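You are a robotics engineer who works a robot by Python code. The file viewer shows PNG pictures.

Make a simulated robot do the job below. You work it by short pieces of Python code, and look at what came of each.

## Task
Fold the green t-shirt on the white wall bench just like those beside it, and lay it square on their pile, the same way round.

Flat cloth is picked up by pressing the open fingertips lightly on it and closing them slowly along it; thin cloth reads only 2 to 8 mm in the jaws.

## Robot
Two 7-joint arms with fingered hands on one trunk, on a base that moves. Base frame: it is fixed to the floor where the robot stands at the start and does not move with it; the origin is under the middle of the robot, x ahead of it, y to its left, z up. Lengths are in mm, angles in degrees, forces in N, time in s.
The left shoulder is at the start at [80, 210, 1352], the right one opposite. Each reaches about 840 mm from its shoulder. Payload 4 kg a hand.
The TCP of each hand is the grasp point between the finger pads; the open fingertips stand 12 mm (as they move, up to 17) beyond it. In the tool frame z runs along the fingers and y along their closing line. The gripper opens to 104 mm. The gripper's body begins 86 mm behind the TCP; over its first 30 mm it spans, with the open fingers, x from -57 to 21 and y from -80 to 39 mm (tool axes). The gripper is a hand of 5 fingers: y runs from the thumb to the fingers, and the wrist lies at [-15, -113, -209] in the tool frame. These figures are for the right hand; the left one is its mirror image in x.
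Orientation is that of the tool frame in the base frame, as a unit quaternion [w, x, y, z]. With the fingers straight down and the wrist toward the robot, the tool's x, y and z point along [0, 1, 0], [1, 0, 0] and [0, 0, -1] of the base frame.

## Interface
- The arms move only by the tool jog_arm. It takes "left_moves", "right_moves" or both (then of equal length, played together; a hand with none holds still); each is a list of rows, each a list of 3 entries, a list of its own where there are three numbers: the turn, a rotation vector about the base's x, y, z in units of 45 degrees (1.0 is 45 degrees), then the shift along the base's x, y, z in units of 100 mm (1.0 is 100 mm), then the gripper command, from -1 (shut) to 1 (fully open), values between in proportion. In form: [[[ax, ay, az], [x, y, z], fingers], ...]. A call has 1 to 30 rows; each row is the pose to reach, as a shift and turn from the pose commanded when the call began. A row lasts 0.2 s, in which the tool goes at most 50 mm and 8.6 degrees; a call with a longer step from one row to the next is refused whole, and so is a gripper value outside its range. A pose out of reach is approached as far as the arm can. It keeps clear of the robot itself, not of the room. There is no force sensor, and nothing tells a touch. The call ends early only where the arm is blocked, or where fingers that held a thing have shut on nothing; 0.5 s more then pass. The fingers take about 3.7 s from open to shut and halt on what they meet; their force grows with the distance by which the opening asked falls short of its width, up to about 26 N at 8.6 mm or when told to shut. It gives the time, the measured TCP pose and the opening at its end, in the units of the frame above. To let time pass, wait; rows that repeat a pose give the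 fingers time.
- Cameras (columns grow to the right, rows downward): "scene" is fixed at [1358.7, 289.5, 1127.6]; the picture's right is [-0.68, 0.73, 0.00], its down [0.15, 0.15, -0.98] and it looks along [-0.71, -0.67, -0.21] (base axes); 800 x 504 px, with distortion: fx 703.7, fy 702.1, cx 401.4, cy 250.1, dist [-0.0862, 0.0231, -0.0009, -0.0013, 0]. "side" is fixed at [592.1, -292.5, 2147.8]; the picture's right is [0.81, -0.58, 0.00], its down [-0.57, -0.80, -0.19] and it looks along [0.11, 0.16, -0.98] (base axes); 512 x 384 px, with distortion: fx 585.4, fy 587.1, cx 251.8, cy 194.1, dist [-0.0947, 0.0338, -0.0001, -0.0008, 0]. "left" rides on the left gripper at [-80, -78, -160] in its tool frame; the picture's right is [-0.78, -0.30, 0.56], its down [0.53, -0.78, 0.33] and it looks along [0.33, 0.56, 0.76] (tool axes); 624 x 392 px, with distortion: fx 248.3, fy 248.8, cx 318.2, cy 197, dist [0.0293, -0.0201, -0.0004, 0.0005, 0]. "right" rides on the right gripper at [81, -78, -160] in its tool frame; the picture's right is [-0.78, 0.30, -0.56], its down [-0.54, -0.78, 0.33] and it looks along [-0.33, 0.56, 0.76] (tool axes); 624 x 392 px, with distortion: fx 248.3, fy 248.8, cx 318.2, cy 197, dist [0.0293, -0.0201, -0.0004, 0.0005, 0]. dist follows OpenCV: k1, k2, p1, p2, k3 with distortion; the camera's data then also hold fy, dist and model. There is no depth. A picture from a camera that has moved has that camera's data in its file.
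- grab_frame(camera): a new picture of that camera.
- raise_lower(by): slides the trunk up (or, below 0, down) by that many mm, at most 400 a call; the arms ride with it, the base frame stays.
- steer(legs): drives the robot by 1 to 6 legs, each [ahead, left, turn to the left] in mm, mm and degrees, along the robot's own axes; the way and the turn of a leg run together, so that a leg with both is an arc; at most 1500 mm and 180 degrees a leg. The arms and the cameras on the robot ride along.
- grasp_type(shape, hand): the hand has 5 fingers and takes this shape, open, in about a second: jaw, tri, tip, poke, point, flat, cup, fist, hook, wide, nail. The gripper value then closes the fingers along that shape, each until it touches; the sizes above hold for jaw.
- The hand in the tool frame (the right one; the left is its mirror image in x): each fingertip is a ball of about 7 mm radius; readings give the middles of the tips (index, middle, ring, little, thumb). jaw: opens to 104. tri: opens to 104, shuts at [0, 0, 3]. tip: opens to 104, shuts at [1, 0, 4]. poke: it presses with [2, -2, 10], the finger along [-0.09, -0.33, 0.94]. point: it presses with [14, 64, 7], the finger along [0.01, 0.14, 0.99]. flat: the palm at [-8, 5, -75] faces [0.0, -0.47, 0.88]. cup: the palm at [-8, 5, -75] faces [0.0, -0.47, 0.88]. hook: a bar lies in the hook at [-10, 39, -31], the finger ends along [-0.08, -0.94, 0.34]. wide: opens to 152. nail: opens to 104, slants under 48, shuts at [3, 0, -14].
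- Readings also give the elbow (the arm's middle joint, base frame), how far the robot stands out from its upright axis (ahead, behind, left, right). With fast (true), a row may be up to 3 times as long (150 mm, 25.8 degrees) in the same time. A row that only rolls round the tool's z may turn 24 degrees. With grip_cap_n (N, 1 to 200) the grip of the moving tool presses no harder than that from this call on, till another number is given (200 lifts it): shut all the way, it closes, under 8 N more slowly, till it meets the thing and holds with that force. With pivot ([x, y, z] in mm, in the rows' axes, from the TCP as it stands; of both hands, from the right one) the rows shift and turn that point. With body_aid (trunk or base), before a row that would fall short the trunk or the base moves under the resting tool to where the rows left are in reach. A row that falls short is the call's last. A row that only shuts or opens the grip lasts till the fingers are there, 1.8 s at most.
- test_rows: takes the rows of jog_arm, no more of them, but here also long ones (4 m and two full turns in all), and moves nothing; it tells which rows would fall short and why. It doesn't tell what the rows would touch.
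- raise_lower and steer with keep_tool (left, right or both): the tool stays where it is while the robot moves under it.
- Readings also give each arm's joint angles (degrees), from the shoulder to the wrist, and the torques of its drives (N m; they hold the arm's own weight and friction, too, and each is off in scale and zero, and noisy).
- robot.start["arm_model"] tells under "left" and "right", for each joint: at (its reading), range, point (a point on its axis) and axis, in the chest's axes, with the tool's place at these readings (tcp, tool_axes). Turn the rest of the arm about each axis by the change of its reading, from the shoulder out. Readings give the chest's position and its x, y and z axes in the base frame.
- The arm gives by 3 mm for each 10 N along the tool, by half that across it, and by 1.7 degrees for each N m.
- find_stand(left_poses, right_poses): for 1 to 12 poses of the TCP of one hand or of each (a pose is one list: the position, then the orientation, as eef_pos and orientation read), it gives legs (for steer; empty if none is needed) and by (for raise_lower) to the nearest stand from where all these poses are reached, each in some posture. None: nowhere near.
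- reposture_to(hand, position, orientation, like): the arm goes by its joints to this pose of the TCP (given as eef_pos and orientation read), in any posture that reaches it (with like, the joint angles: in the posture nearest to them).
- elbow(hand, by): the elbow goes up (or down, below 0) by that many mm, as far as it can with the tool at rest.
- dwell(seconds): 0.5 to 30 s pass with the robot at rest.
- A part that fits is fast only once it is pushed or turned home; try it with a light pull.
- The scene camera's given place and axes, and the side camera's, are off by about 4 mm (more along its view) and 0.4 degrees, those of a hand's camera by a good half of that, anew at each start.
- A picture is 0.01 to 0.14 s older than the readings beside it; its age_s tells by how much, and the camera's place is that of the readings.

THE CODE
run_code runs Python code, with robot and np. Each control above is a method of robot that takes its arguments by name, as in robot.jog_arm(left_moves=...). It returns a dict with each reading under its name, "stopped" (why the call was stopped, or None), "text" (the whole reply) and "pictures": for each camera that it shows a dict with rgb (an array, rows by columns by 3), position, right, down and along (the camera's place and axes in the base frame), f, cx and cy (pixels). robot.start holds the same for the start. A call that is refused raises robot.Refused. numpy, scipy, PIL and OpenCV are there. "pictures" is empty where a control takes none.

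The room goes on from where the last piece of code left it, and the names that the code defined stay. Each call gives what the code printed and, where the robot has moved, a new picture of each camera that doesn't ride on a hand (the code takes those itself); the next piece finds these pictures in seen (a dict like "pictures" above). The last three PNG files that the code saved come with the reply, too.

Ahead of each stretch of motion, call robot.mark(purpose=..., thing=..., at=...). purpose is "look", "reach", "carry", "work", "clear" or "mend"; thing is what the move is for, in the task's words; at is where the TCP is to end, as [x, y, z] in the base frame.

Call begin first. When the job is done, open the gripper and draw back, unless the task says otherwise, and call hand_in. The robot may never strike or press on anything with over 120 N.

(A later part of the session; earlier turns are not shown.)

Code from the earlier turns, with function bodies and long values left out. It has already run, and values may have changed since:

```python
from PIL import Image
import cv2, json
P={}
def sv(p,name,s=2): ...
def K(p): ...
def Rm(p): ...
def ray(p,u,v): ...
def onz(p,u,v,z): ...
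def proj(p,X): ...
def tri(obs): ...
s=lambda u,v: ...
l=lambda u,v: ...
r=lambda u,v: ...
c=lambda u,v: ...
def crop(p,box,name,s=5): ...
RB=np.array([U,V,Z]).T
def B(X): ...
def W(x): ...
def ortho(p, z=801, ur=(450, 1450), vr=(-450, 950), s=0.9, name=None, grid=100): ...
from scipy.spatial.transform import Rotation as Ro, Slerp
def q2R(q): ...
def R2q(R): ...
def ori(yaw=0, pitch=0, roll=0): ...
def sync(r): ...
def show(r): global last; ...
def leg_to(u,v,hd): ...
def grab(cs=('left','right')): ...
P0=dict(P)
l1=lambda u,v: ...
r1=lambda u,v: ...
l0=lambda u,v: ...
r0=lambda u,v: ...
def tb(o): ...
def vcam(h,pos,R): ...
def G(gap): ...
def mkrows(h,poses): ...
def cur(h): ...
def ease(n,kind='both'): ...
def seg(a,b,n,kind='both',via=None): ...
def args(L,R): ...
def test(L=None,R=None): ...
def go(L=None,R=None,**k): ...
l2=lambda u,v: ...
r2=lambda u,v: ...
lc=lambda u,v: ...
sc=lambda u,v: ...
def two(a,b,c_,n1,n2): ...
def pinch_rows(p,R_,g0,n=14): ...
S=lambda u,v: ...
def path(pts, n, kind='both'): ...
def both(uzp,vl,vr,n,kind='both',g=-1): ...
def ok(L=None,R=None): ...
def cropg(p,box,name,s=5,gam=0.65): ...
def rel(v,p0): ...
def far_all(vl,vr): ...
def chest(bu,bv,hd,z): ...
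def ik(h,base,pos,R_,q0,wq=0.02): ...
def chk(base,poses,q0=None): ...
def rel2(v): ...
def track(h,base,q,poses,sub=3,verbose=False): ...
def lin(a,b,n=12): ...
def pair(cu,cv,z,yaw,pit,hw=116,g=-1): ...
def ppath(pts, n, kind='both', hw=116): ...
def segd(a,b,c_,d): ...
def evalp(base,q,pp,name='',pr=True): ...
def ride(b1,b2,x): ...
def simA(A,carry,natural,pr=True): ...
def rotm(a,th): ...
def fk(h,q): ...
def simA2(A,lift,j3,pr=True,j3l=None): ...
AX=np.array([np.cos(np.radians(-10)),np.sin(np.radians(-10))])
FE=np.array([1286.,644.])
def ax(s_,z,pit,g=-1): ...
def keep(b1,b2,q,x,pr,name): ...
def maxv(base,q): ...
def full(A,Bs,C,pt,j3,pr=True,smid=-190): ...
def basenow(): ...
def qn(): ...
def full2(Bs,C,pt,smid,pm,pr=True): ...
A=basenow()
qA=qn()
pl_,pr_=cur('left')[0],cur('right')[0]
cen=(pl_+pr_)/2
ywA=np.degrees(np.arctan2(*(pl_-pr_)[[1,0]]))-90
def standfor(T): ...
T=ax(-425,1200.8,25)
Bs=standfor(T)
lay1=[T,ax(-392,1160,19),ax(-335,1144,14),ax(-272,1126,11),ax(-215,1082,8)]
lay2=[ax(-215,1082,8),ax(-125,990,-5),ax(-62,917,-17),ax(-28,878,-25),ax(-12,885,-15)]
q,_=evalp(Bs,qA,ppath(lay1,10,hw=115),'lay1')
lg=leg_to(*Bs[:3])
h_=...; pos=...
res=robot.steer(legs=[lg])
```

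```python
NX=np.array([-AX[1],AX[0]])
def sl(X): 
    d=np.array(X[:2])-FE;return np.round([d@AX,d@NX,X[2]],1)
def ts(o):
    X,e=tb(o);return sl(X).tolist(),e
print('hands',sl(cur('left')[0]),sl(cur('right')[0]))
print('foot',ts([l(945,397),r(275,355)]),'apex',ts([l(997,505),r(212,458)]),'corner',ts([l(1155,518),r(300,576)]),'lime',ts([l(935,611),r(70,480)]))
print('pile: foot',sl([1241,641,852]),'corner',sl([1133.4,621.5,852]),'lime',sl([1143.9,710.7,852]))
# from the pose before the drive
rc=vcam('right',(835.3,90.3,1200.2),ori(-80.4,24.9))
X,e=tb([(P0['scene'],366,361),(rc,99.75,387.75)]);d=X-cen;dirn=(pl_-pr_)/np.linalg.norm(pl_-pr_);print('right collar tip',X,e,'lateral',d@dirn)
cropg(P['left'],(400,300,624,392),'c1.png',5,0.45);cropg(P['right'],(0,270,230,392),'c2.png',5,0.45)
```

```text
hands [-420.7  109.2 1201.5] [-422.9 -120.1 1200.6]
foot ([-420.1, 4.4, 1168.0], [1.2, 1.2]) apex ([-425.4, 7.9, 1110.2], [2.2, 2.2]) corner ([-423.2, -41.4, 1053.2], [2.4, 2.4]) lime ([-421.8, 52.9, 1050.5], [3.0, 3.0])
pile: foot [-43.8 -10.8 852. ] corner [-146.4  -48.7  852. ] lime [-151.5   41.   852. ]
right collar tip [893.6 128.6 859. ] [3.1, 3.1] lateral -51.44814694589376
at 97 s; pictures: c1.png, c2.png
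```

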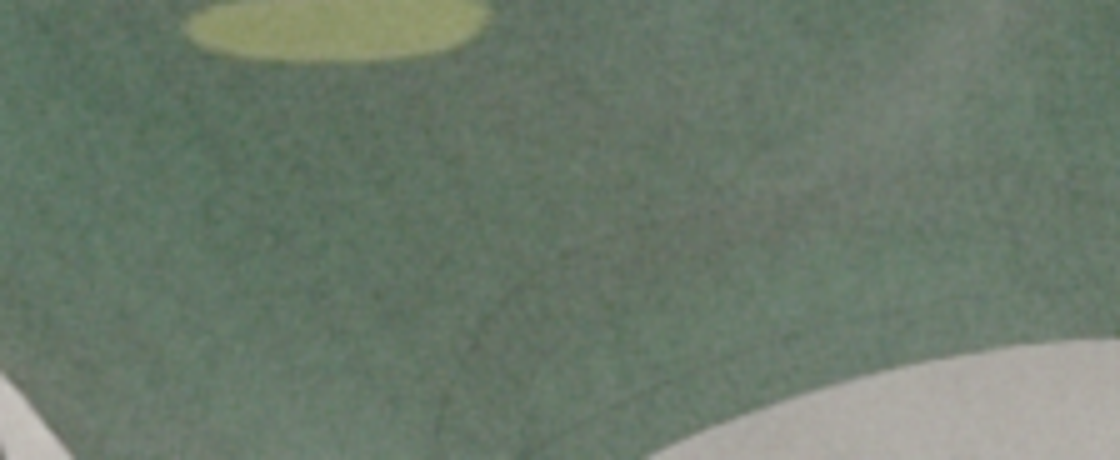

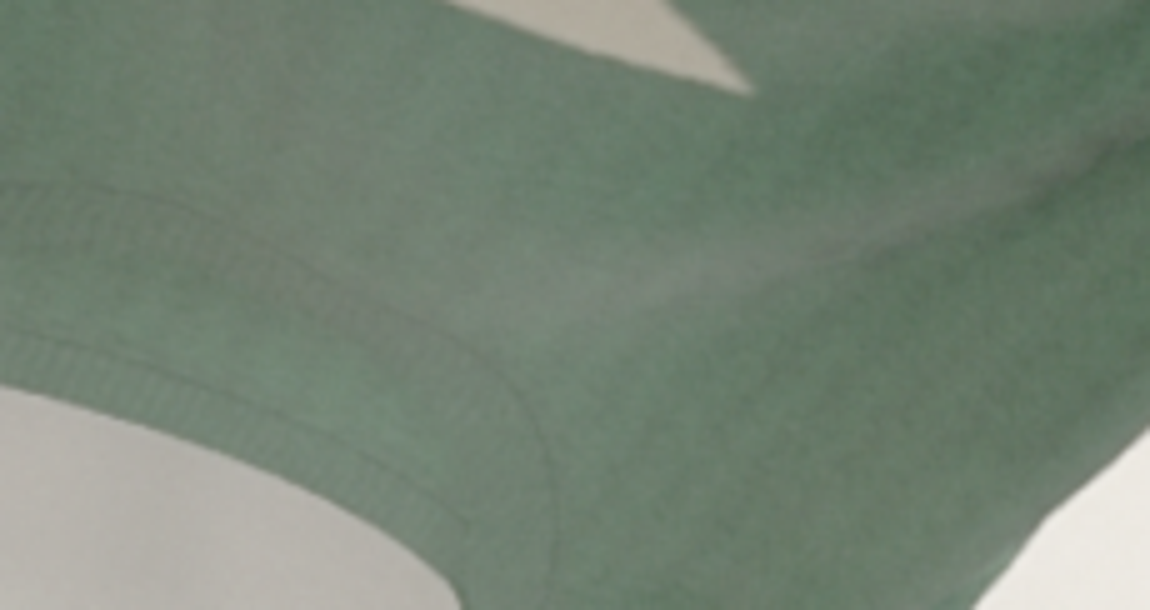

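```python
def ax2(s_,lat,z,pit,g=-1,hw=114.6):
    p=FE+AX*s_+NX*lat;return (p[0],p[1],z,-10,pit,g,hw)
pl2,pr2=cur('left')[0],cur('right')[0];c2=(pl2+pr2)/2
lay1=[(c2[0],c2[1],c2[2],-10.5,24.9,-1,114.6),ax2(-395,-6,1163,19),ax2(-335,-6,1148,14),ax2(-272,-6,1128,11),ax2(-218,-5,1085,8)]
pp=ppath(lay1,18)
evalp(basenow(),qn(),pp,'lay1')
if ok(pp['left'],pp['right']):
    robot.mark(purpose='carry',thing='green t-shirt, onto the pile',at=W(pp['left'][-1][0]).tolist())
    res=go(pp['left'],pp['right'])
grab(('left','right','side'))
sv(P['left'],'left.png');sv(P['right'],'right.png');cropg(P['side'],(220,0,450,60),'c1.png',6,0.55)
```

```text
lay1 left err 0.2 marg 22 J6 end [-6, 70, 26, 26, 0, -56, -36] maxv 872 elbz 1124 chest 155 arms 190
lay1 right err 0.2 marg 8 J6 end [-21, 53, -2, 57, -30, -77, 44] maxv 618 elbz 1109 chest 139 arms 190
t 103.5 stopped None
left pos [1091.3  789.8 1084.9] cmd [1090.3  789.8 1085. ] ypr [-10.1   8.    0.1] gap 7.0 elbow [ 672.  724. 1231.]
   tips [[-6.1, 13.1, 4.1], [10.7, 11.9, 3.5], [27.6, 7.4, 1.2], [42.1, 7.3, -12.0], [1.6, -5.7, 0.2]]
   q [-5.9, 69.5, 23.8, 28.4, 1.8, -56.8, -35.2] tq [-0.06, 17.27, -1.21, 6.59, 0.54, 1.02, -0.05]
right pos [1050.8  563.4 1084.9] cmd [1050.5  564.1 1085. ] ypr [-10.2   7.9   0.1] gap 6.1 elbow [ 683.  413. 1152.]
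   tips [[6.3, 12.4, 3.9], [-10.9, 10.0, 3.1], [-28.2, 6.0, 0.2], [-43.2, 7.3, -12.3], [4.9, -4.0, 1.0]]
   q [-20.6, 51.9, -1.4, 59.2, -30.0, -78.0, 43.2] tq [-0.1, 14.03, -0.8, 6.36, -0.8, 0.84, 0.04]
base [371.1 470.4] 13.7 chest z 1352.7 out [830.0, 270.0, 280.0, 290.0]
at 104 s; pictures: scene, side, left.png, right.png, c1.png
```

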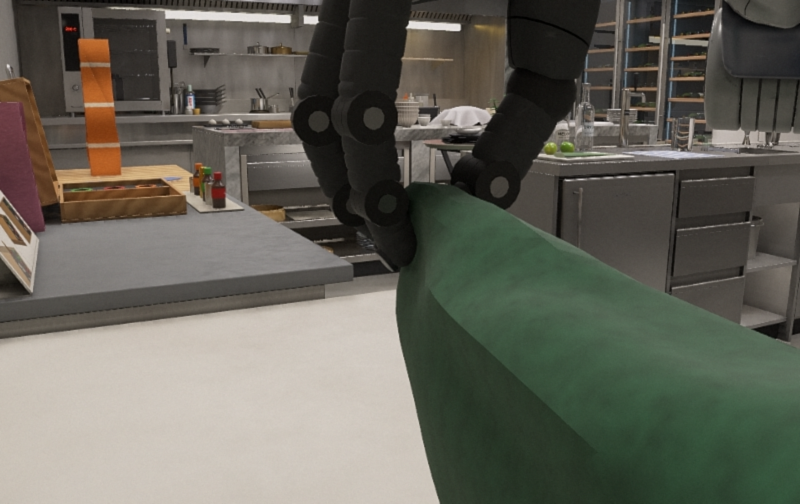

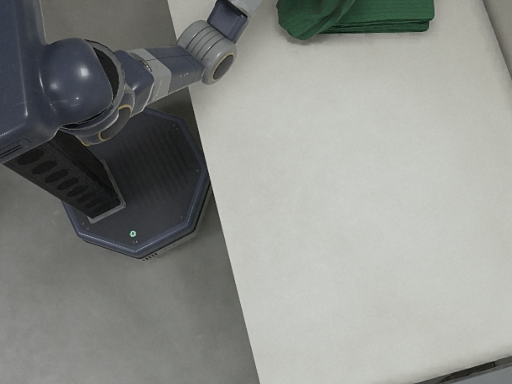

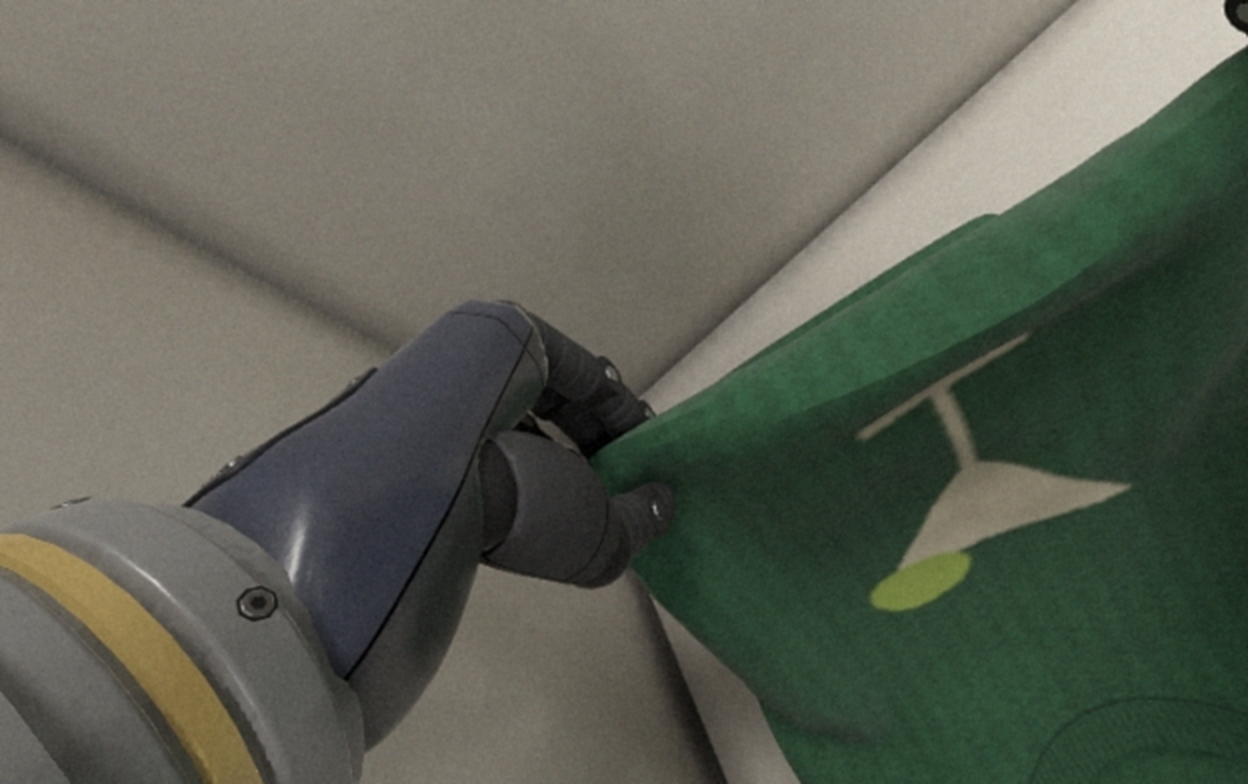

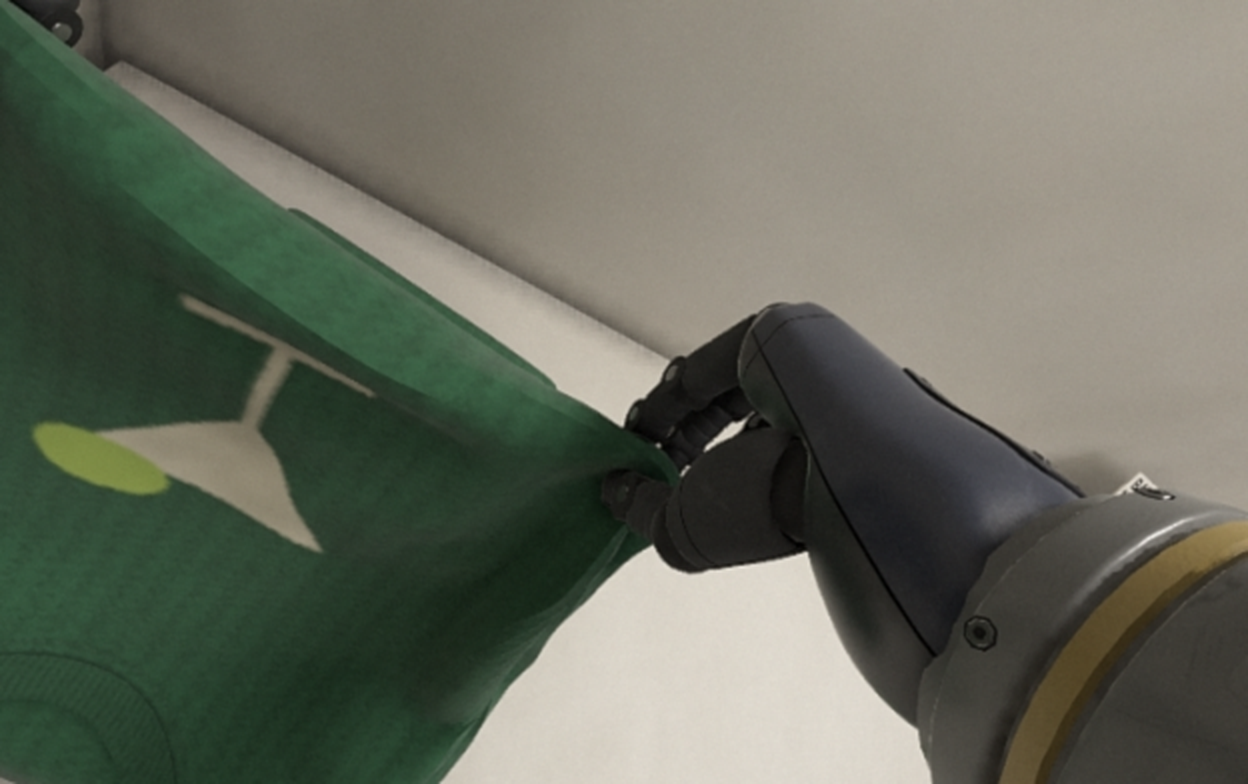

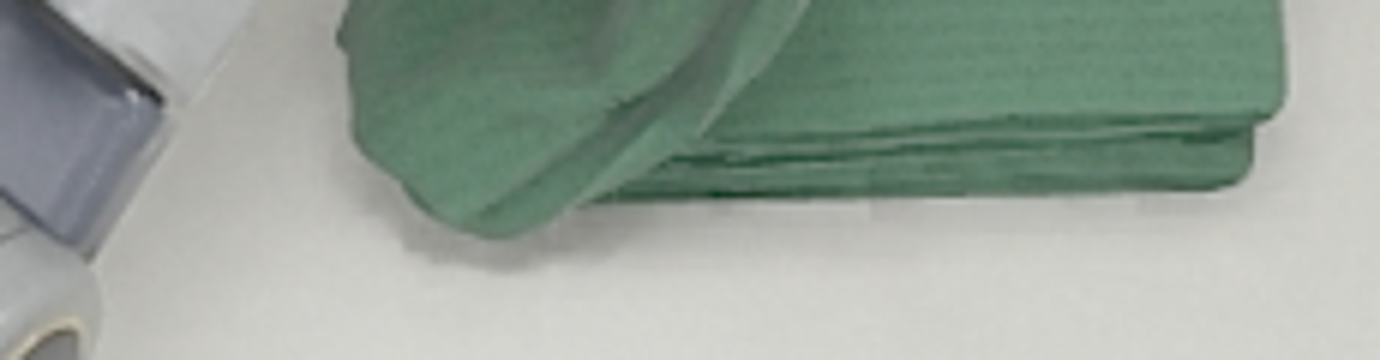

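```python
for uv in [(303,39),(287,30),(279,22),(276,6)]:
    print(uv,[sl(B(onz(P['side'],*uv,z))).tolist() for z in (820,850,880)])
C=(645,555,-1,1352)
q2,_=keep(basenow(),C,qn(),lay1[-1],True,'keep')
lg=leg_to(*C[:3]);print(lg)
robot.mark(purpose='carry',thing='green t-shirt, onto the pile',at=W(cur('left')[0]).tolist())
res=robot.steer(legs=[lg],keep_tool='both');sync(res);show(res)
grab(('left','right','side'))
sv(P['left'],'left.png');sv(P['right'],'right.png');cropg(P['side'],(220,0,450,60),'c1.png',6,0.55)
```

```text
(303, 39) [[-326.1, -157.2, 820.0], [-329.9, -171.7, 850.0], [-333.8, -186.2, 880.0]]
(287, 30) [[-363.3, -130.6, 820.0], [-366.3, -145.7, 850.0], [-369.4, -160.7, 880.0]]
(279, 22) [[-381.3, -107.7, 820.0], [-383.9, -123.3, 850.0], [-386.5, -138.9, 880.0]]
(276, 6) [[-385.2, -63.6, 820.0], [-387.7, -80.1, 850.0], [-390.2, -96.7, 880.0]]
keep left err 0.0 marg 20 J6 end [-17, 12, 37, 124, 14, -94, -25] maxv 830 elbz 1055 chest 193 arms 238
keep right err 0.1 marg 10 J6 end [-41, 20, -12, 111, -36, -104, 45] maxv 572 elbz 1064 chest 89 arms 238
[282.2993376031732, 53.95694633765446, -14.676198652891493]
t 110.2 stopped None
left pos [1088.6  784.2 1084.5] cmd [1088.6  784.2 1084.5] ypr [-10.2   8.1  -0.1] gap 7.0 elbow [ 766.  736. 1056.]
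   tips [[-6.1, 13.1, 4.1], [10.7, 11.9, 3.5], [27.6, 7.4, 1.2], [42.1, 7.3, -12.0], [1.6, -5.7, 0.2]]
   q [-17.7, 11.8, 37.3, 124.5, 14.1, -93.6, -24.4] tq [0.05, 5.38, -0.94, 4.91, 0.46, 1.03, -0.06]
right pos [1047.6  558.9 1084.5] cmd [1047.6  558.9 1084.5] ypr [-10.4   7.9  -0. ] gap 6.1 elbow [ 785.  393. 1064.]
   tips [[6.3, 12.4, 3.9], [-10.9, 10.0, 3.1], [-28.2, 6.0, 0.2], [-43.2, 7.3, -12.3], [4.9, -4.0, 1.0]]
   q [-40.5, 20.0, -13.0, 111.8, -35.7, -104.2, 45.1] tq [-0.15, 7.74, 0.02, 4.47, -0.75, 0.83, 0.01]
base [644.9 555.3] -1.5 chest z 1352.6 out [490.0, 270.0, 320.0, 300.0]
at 110 s; pictures: scene, side, left.png, right.png, c1.png
```

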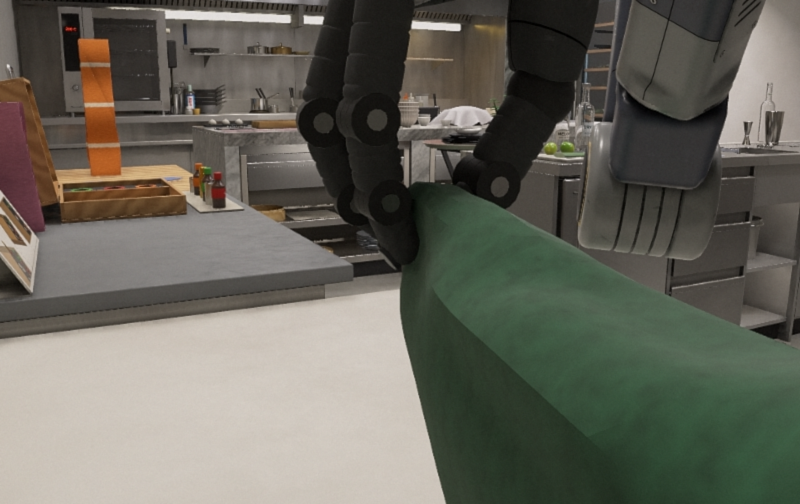

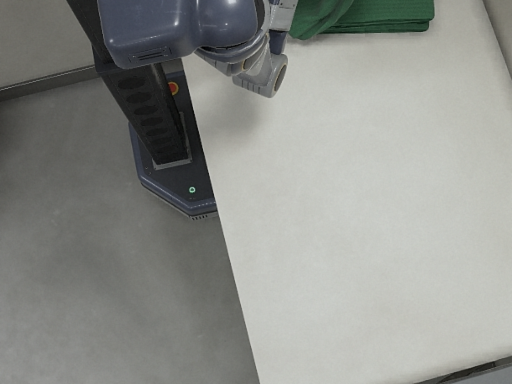

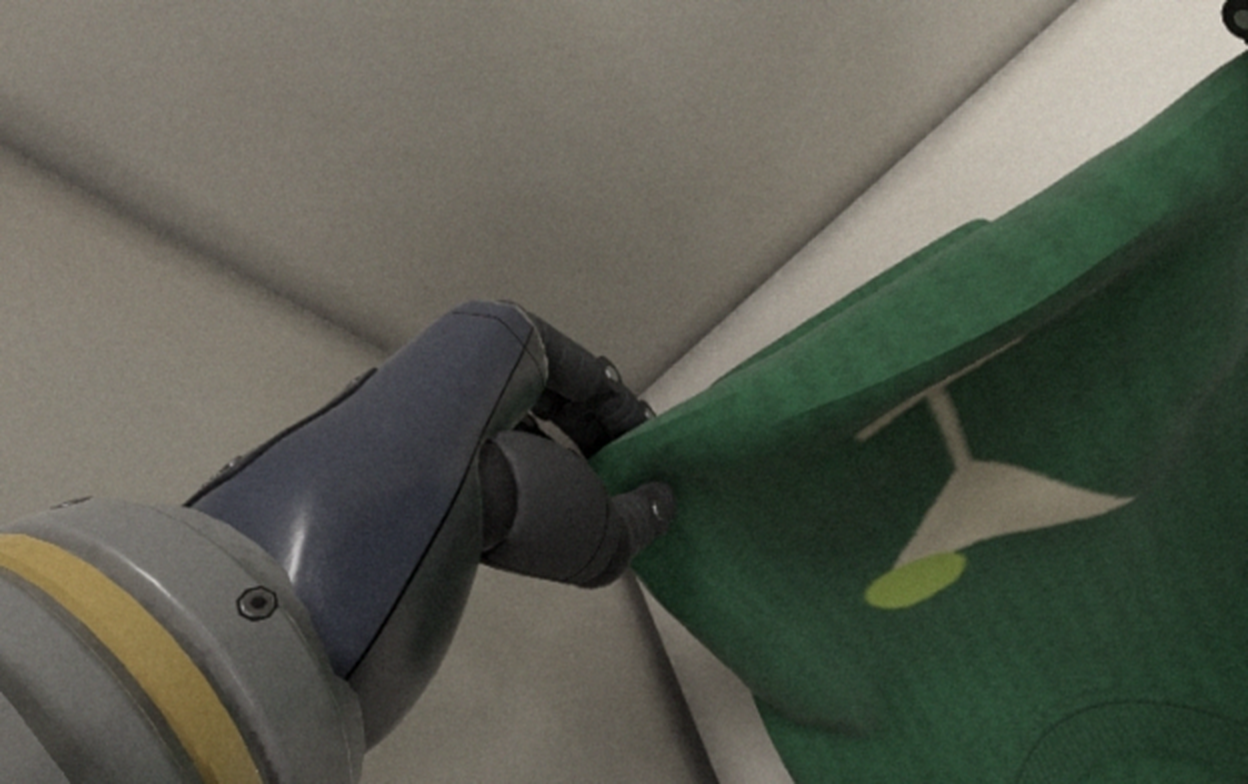

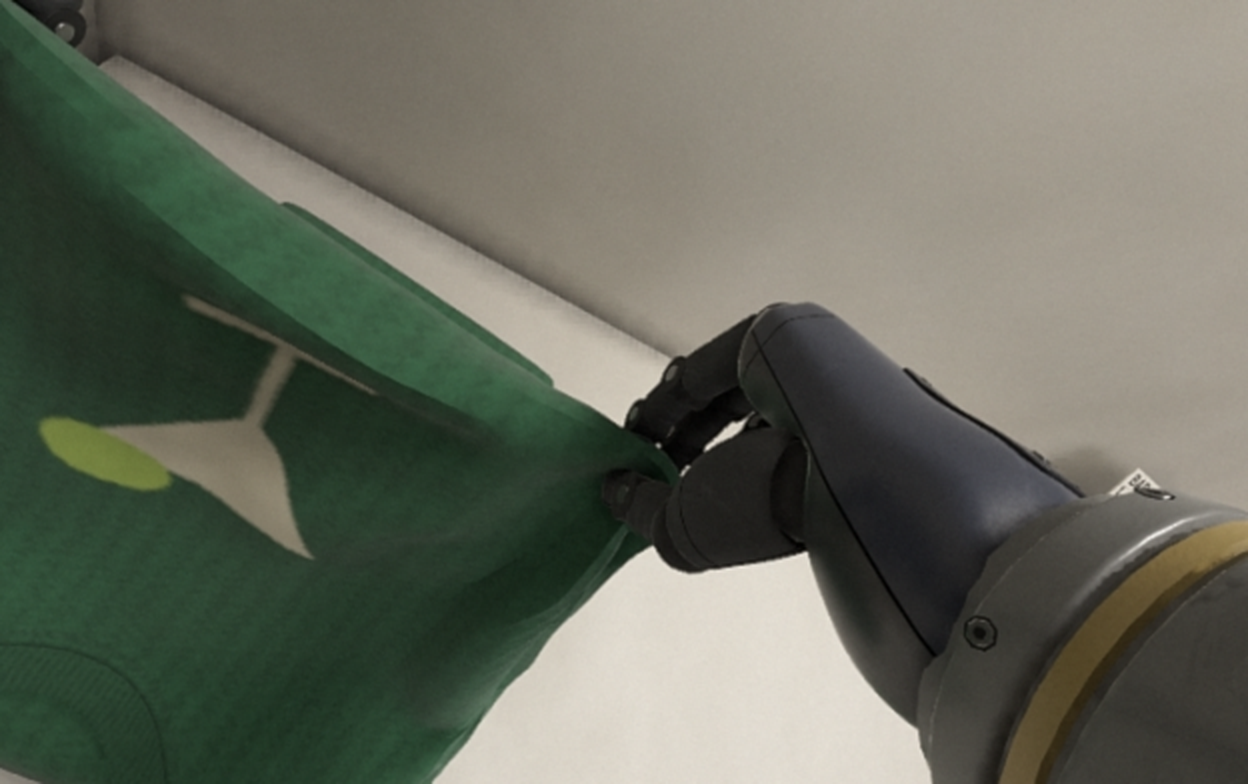

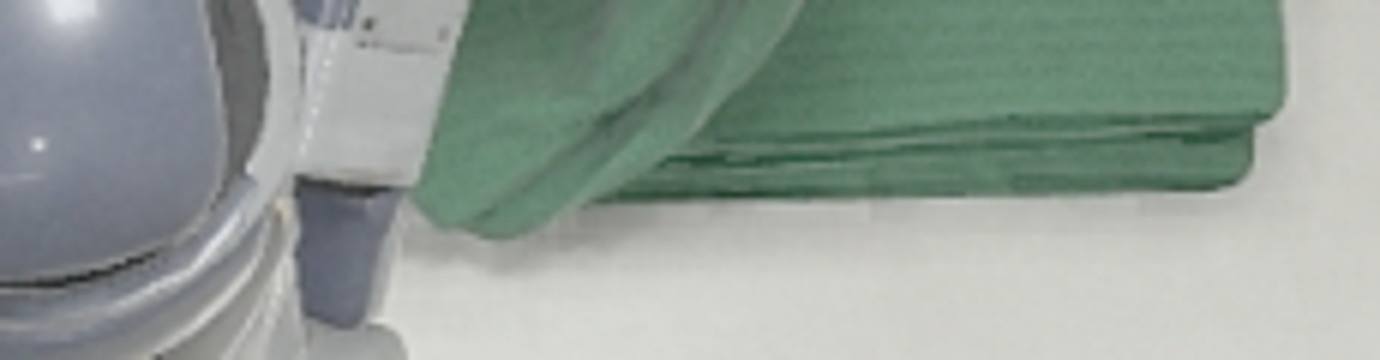

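```python
print('hands',sl(cur('left')[0]),sl(cur('right')[0]))
print('foot',ts([l(940,390),r(283,352)]),'apex',ts([l(964,466),r(250,425)]),'corner',ts([l(1133,499),r(311,557)]),'lime',ts([l(915,581),r(106,454)]))
def ortho_ax(p,z,sr=(-450,60),lr=(-230,230),s=1.6,name=None,outline=True):
    ss=np.arange(sr[1],sr[0],-1/s);ls=np.arange(lr[1],lr[0],-1/s);ll,sg=np.meshgrid(ls,ss)
    uv=FE+sg.reshape(-1,1)*AX+ll.reshape(-1,1)*NX
    X=np.c_[uv,np.full(len(uv),z)]@RB.T;q=proj(p,X).astype(np.float32)
    im=cv2.remap((255*(p['rgb']/255.)**0.6).astype(np.uint8),q[:,0].reshape(ll.shape),q[:,1].reshape(ll.shape),cv2.INTER_CUBIC)
    im=np.ascontiguousarray(im);f=lambda a,b:(int((lr[1]-b)*s),int((sr[1]-a)*s))
    if outline:
        pl=[sl([*x,0])[:2] for x in [(1258,510),(1312,778),(1000,838),(945,772),(935,700),(916,622),(948,560)]]
        cv2.polylines(im,[np.array([f(*x) for x in pl])],True,(255,0,0),1)
    for a in range(-450,61,50):cv2.putText(im,str(a),f(a,lr[1]-2),0,.4,(0,0,255),1)
    for b in range(-200,201,50):cv2.putText(im,'|'+str(b),f(sr[1]-10,b),0,.4,(0,0,255),1)
    if name:Image.fromarray(im).save(name)
    return im
Image.fromarray(np.hstack([ortho_ax(P['left'],880),ortho_ax(P['right'],880)])).save('o1.png')
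```

```text
hands [-218.8  103.8 1084.5] [-220.  -125.2 1084.5]
foot ([-224.5, -0.9, 1051.1], [0.7, 0.7]) apex ([-229.2, 3.0, 991.4], [1.1, 1.1]) corner ([-254.7, -45.4, 942.8], [1.5, 1.5]) lime ([-246.9, 49.7, 930.4], [2.2, 2.2])
at 110 s; pictures: o1.png
```

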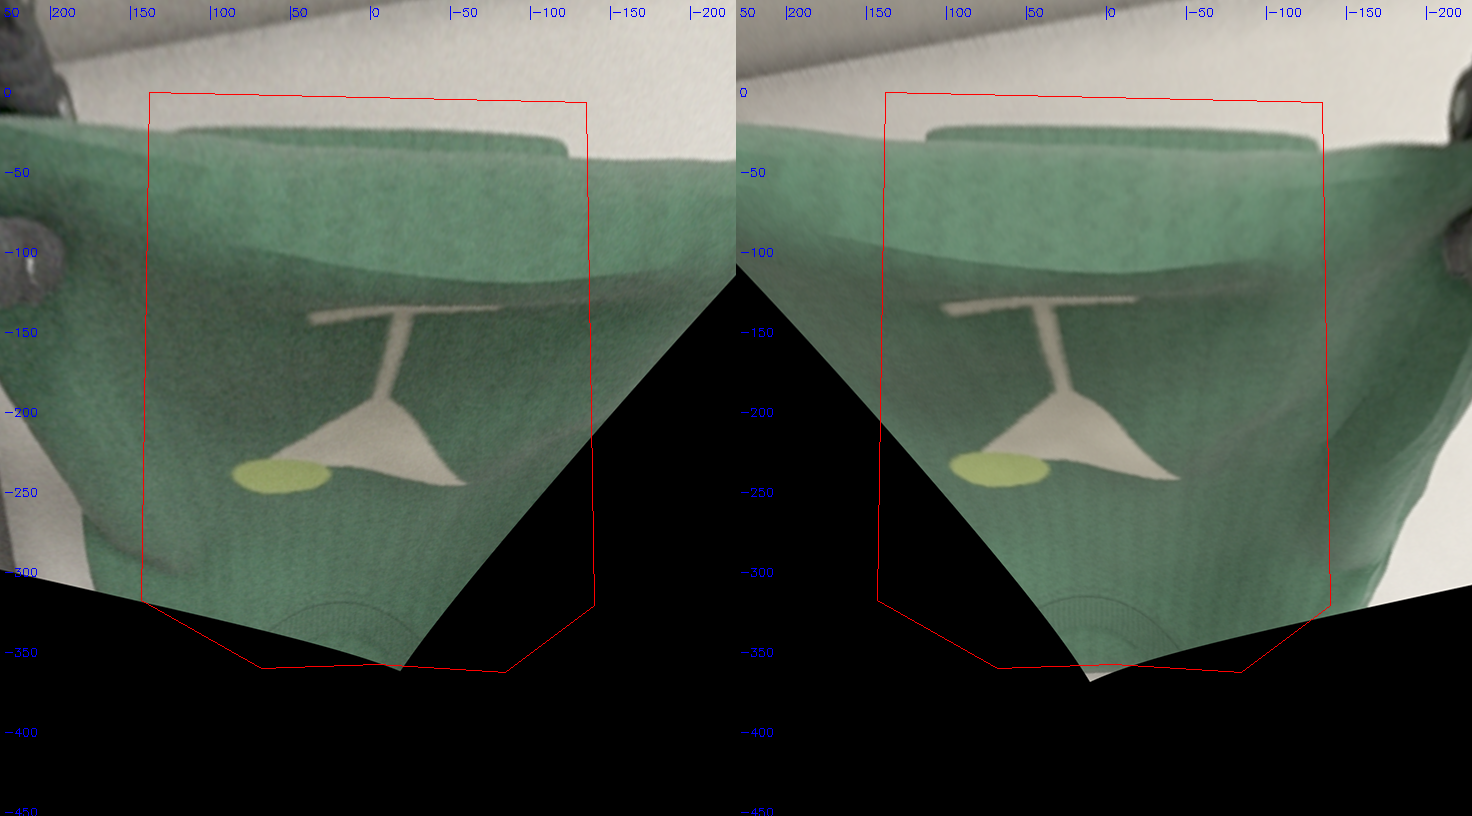

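```python
pl2,pr2=cur('left')[0],cur('right')[0];c2=(pl2+pr2)/2
lay2=[(c2[0],c2[1],c2[2],-10.3,8,-1,114.6),ax2(-140,-6,1008,-3),ax2(-75,-3,932,-15),ax2(-42,-2,890,-23),ax2(-27,-1,877,-26)]
pp=ppath(lay2,20)
evalp(basenow(),qn(),pp,'lay2')
if ok(pp['left'],pp['right']):
    robot.mark(purpose='carry',thing='green t-shirt, onto the pile',at=W(pp['left'][-1][0]).tolist())
    res=go(pp['left'],pp['right'])
grab(('left','right','side'))
sv(P['left'],'left.png');sv(P['right'],'right.png')
Image.fromarray(np.hstack([ortho_ax(P['left'],875,s=1.2),ortho_ax(P['right'],875,s=1.2),ortho_ax(P['side'],870,s=1.2)])).save('o1.png')
```

```text
lay2 left err 0.2 marg 11 J4 end [0, 60, 26, 13, -20, -62, -16] maxv 823 elbz 1055 chest 158 arms 233
lay2 right err 0.2 marg 11 J6 end [-21, 58, 2, 17, -8, -65, 31] maxv 568 elbz 1064 chest 93 arms 233
t 115.1 stopped None
left pos [1279.4  760.8  877.7] cmd [1279.1  760.6  877. ] ypr [ -9.9 -25.9   0.1] gap 7.0 elbow [ 978.  749. 1189.]
   tips [[-5.7, 12.4, 4.0], [11.3, 11.8, 3.3], [27.5, 6.2, 0.5], [42.1, 7.3, -12.0], [-0.2, -6.6, 1.4]]
   q [0.0, 60.4, 23.6, 13.3, -18.4, -61.8, -15.2] tq [-0.64, 14.95, -0.67, 5.85, 0.16, 0.76, -0.09]
right pos [1239.8  535.3  876.9] cmd [1239.3  534.8  877. ] ypr [ -9.9 -25.9   0.2] gap 5.8 elbow [ 945.  425. 1176.]
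   tips [[6.3, 12.4, 3.9], [-10.9, 10.0, 3.1], [-28.2, 6.0, 0.2], [-43.2, 7.3, -12.3], [4.3, -5.5, 0.3]]
   q [-21.1, 57.7, 2.3, 17.1, -7.9, -64.9, 31.1] tq [-0.02, 14.32, -0.92, 5.83, -0.42, 0.68, 0.12]
base [644.7 555.4] -1.5 chest z 1352.7 out [710.0, 270.0, 280.0, 290.0]
at 115 s; pictures: scene, side, left.png, right.png, o1.png
```

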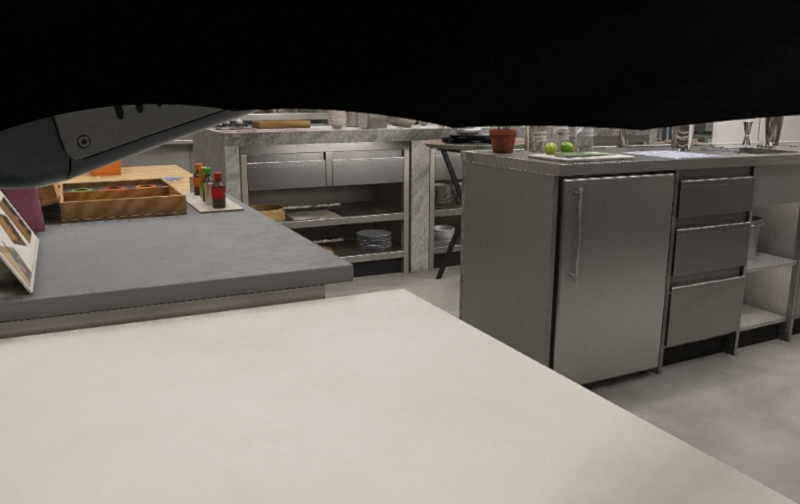

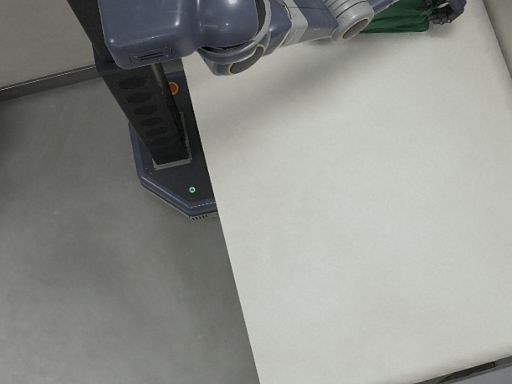

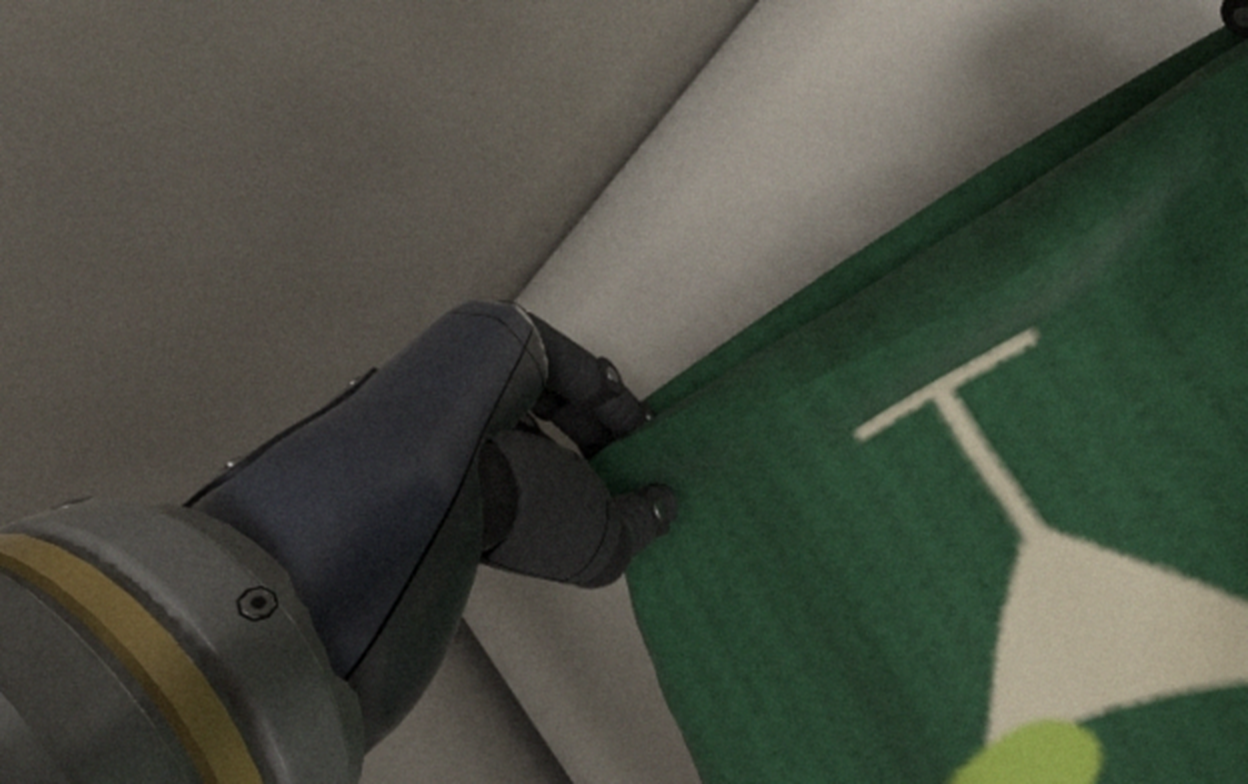

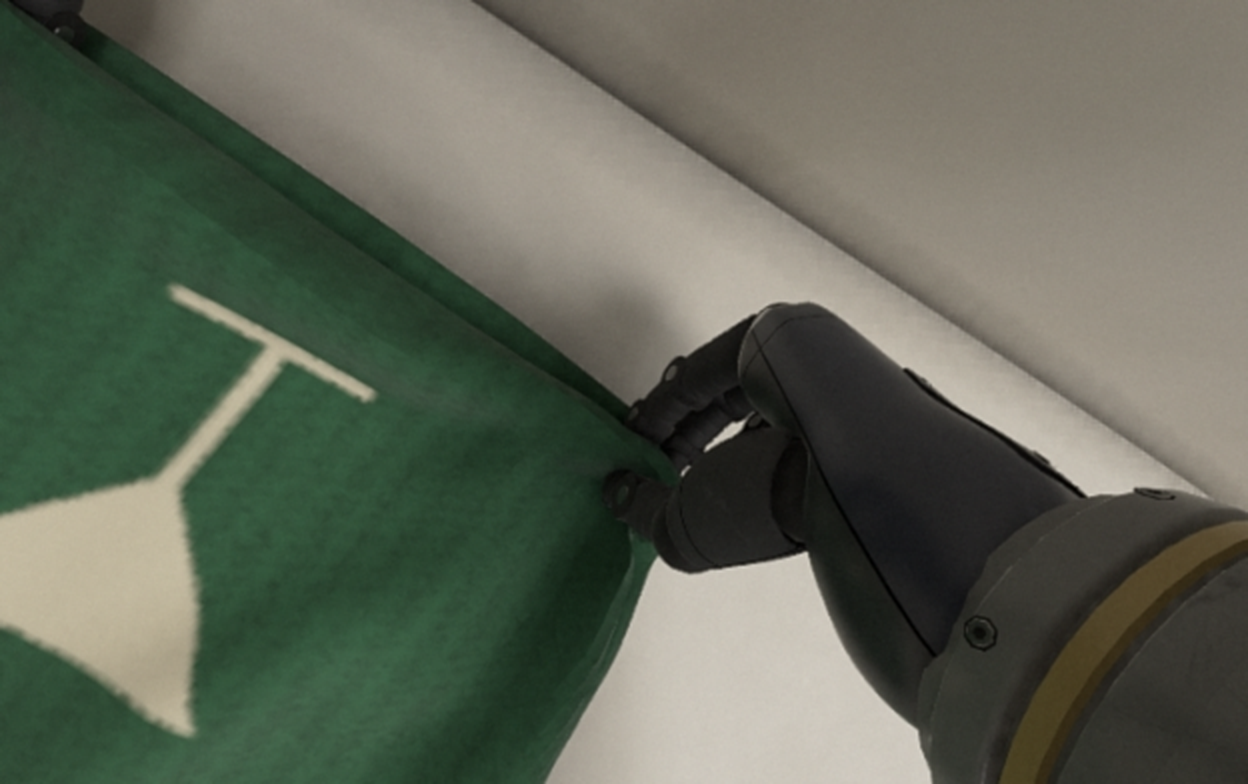

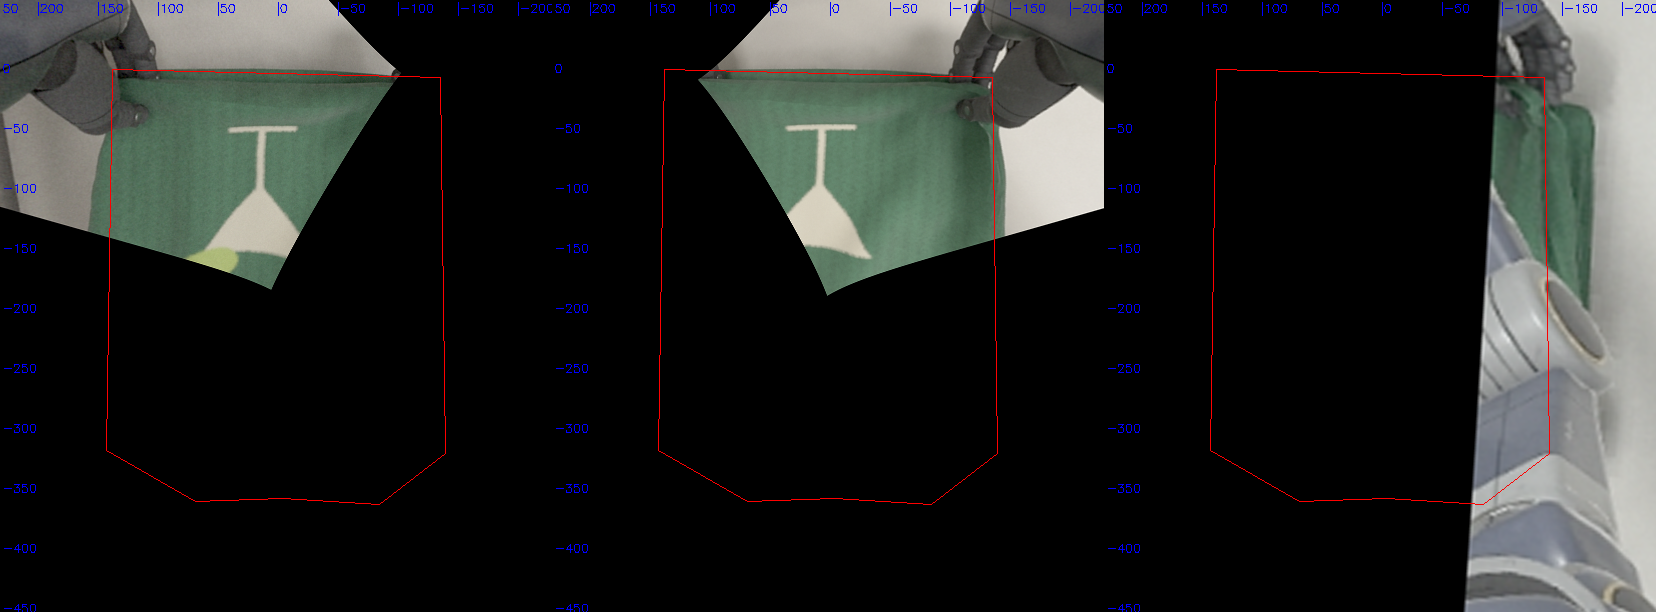

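```python
a=ppath([ax2(-27,-1,877,-26),ax2(-18,-2,878,-22,G(24)),ax2(-8,-2,881,-16,G(52))],9,'lin')
b=ppath([ax2(-8,-2,881,-16,G(52)),ax2(-4,-2,915,-10,G(70),118),ax2(-50,-2,1000,-5,G(90),124),ax2(-190,-4,1075,0,1,128)],13)
L=a['left']+b['left'];R=a['right']+b['right']
evalp(basenow(),qn(),{'left':L,'right':R},'rel')
if ok(L,R):
    robot.mark(purpose='clear',thing='green t-shirt',at=W(L[-1][0]).tolist())
    res=go(L,R)
grab(('left','right','side'))
sv(P['left'],'left.png');sv(P['right'],'right.png')
Image.fromarray(np.hstack([ortho_ax(P['left'],875,s=1.2),ortho_ax(P['right'],875,s=1.2),ortho_ax(P['side'],870,s=1.2)])).save('o1.png')
```

```text
rel left err 0.2 marg 12 J4 end [-14, 24, 35, 113, 5, -100, -29] maxv 833 elbz 1071 chest 158 arms 245
rel right err 0.2 marg 9 J6 end [-35, 25, -9, 106, -25, -105, 40] maxv 551 elbz 1072 chest 143 arms 245
t 120.7 stopped None
left pos [1120.3  799.9 1074.7] cmd [1120.4  799.1 1075. ] ypr [-9.9 -0.4  0.1] gap 101.8 elbow [ 829.  720. 1073.]
   tips [[-7.1, 57.3, 3.0], [11.6, 58.3, 4.5], [28.3, 60.1, 1.1], [43.3, 57.6, -18.6], [-0.2, -59.6, 1.2]]
   q [-14.9, 24.6, 36.2, 112.6, 4.0, -100.4, -29.5] tq [0.19, 7.31, -1.56, 4.18, 0.49, 0.91, -0.09]
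right pos [1075.7  547.2 1074.7] cmd [1076.  547. 1075.] ypr [-10.2  -0.2   0.1] gap 103.0 elbow [ 810.  399. 1073.]
   tips [[5.8, 52.1, 4.3], [-11.2, 58.4, 3.1], [-28.4, 60.0, 0.0], [-43.4, 56.8, -18.6], [-0.1, -59.7, 1.8]]
   q [-34.3, 25.1, -9.4, 106.3, -25.4, -105.3, 40.1] tq [-0.22, 8.74, -0.22, 4.67, -0.52, 0.79, 0.02]
base [644.9 555.3] -1.5 chest z 1352.9 out [550.0, 270.0, 340.0, 300.0]
at 121 s; pictures: scene, side, left.png, right.png, o1.png
```

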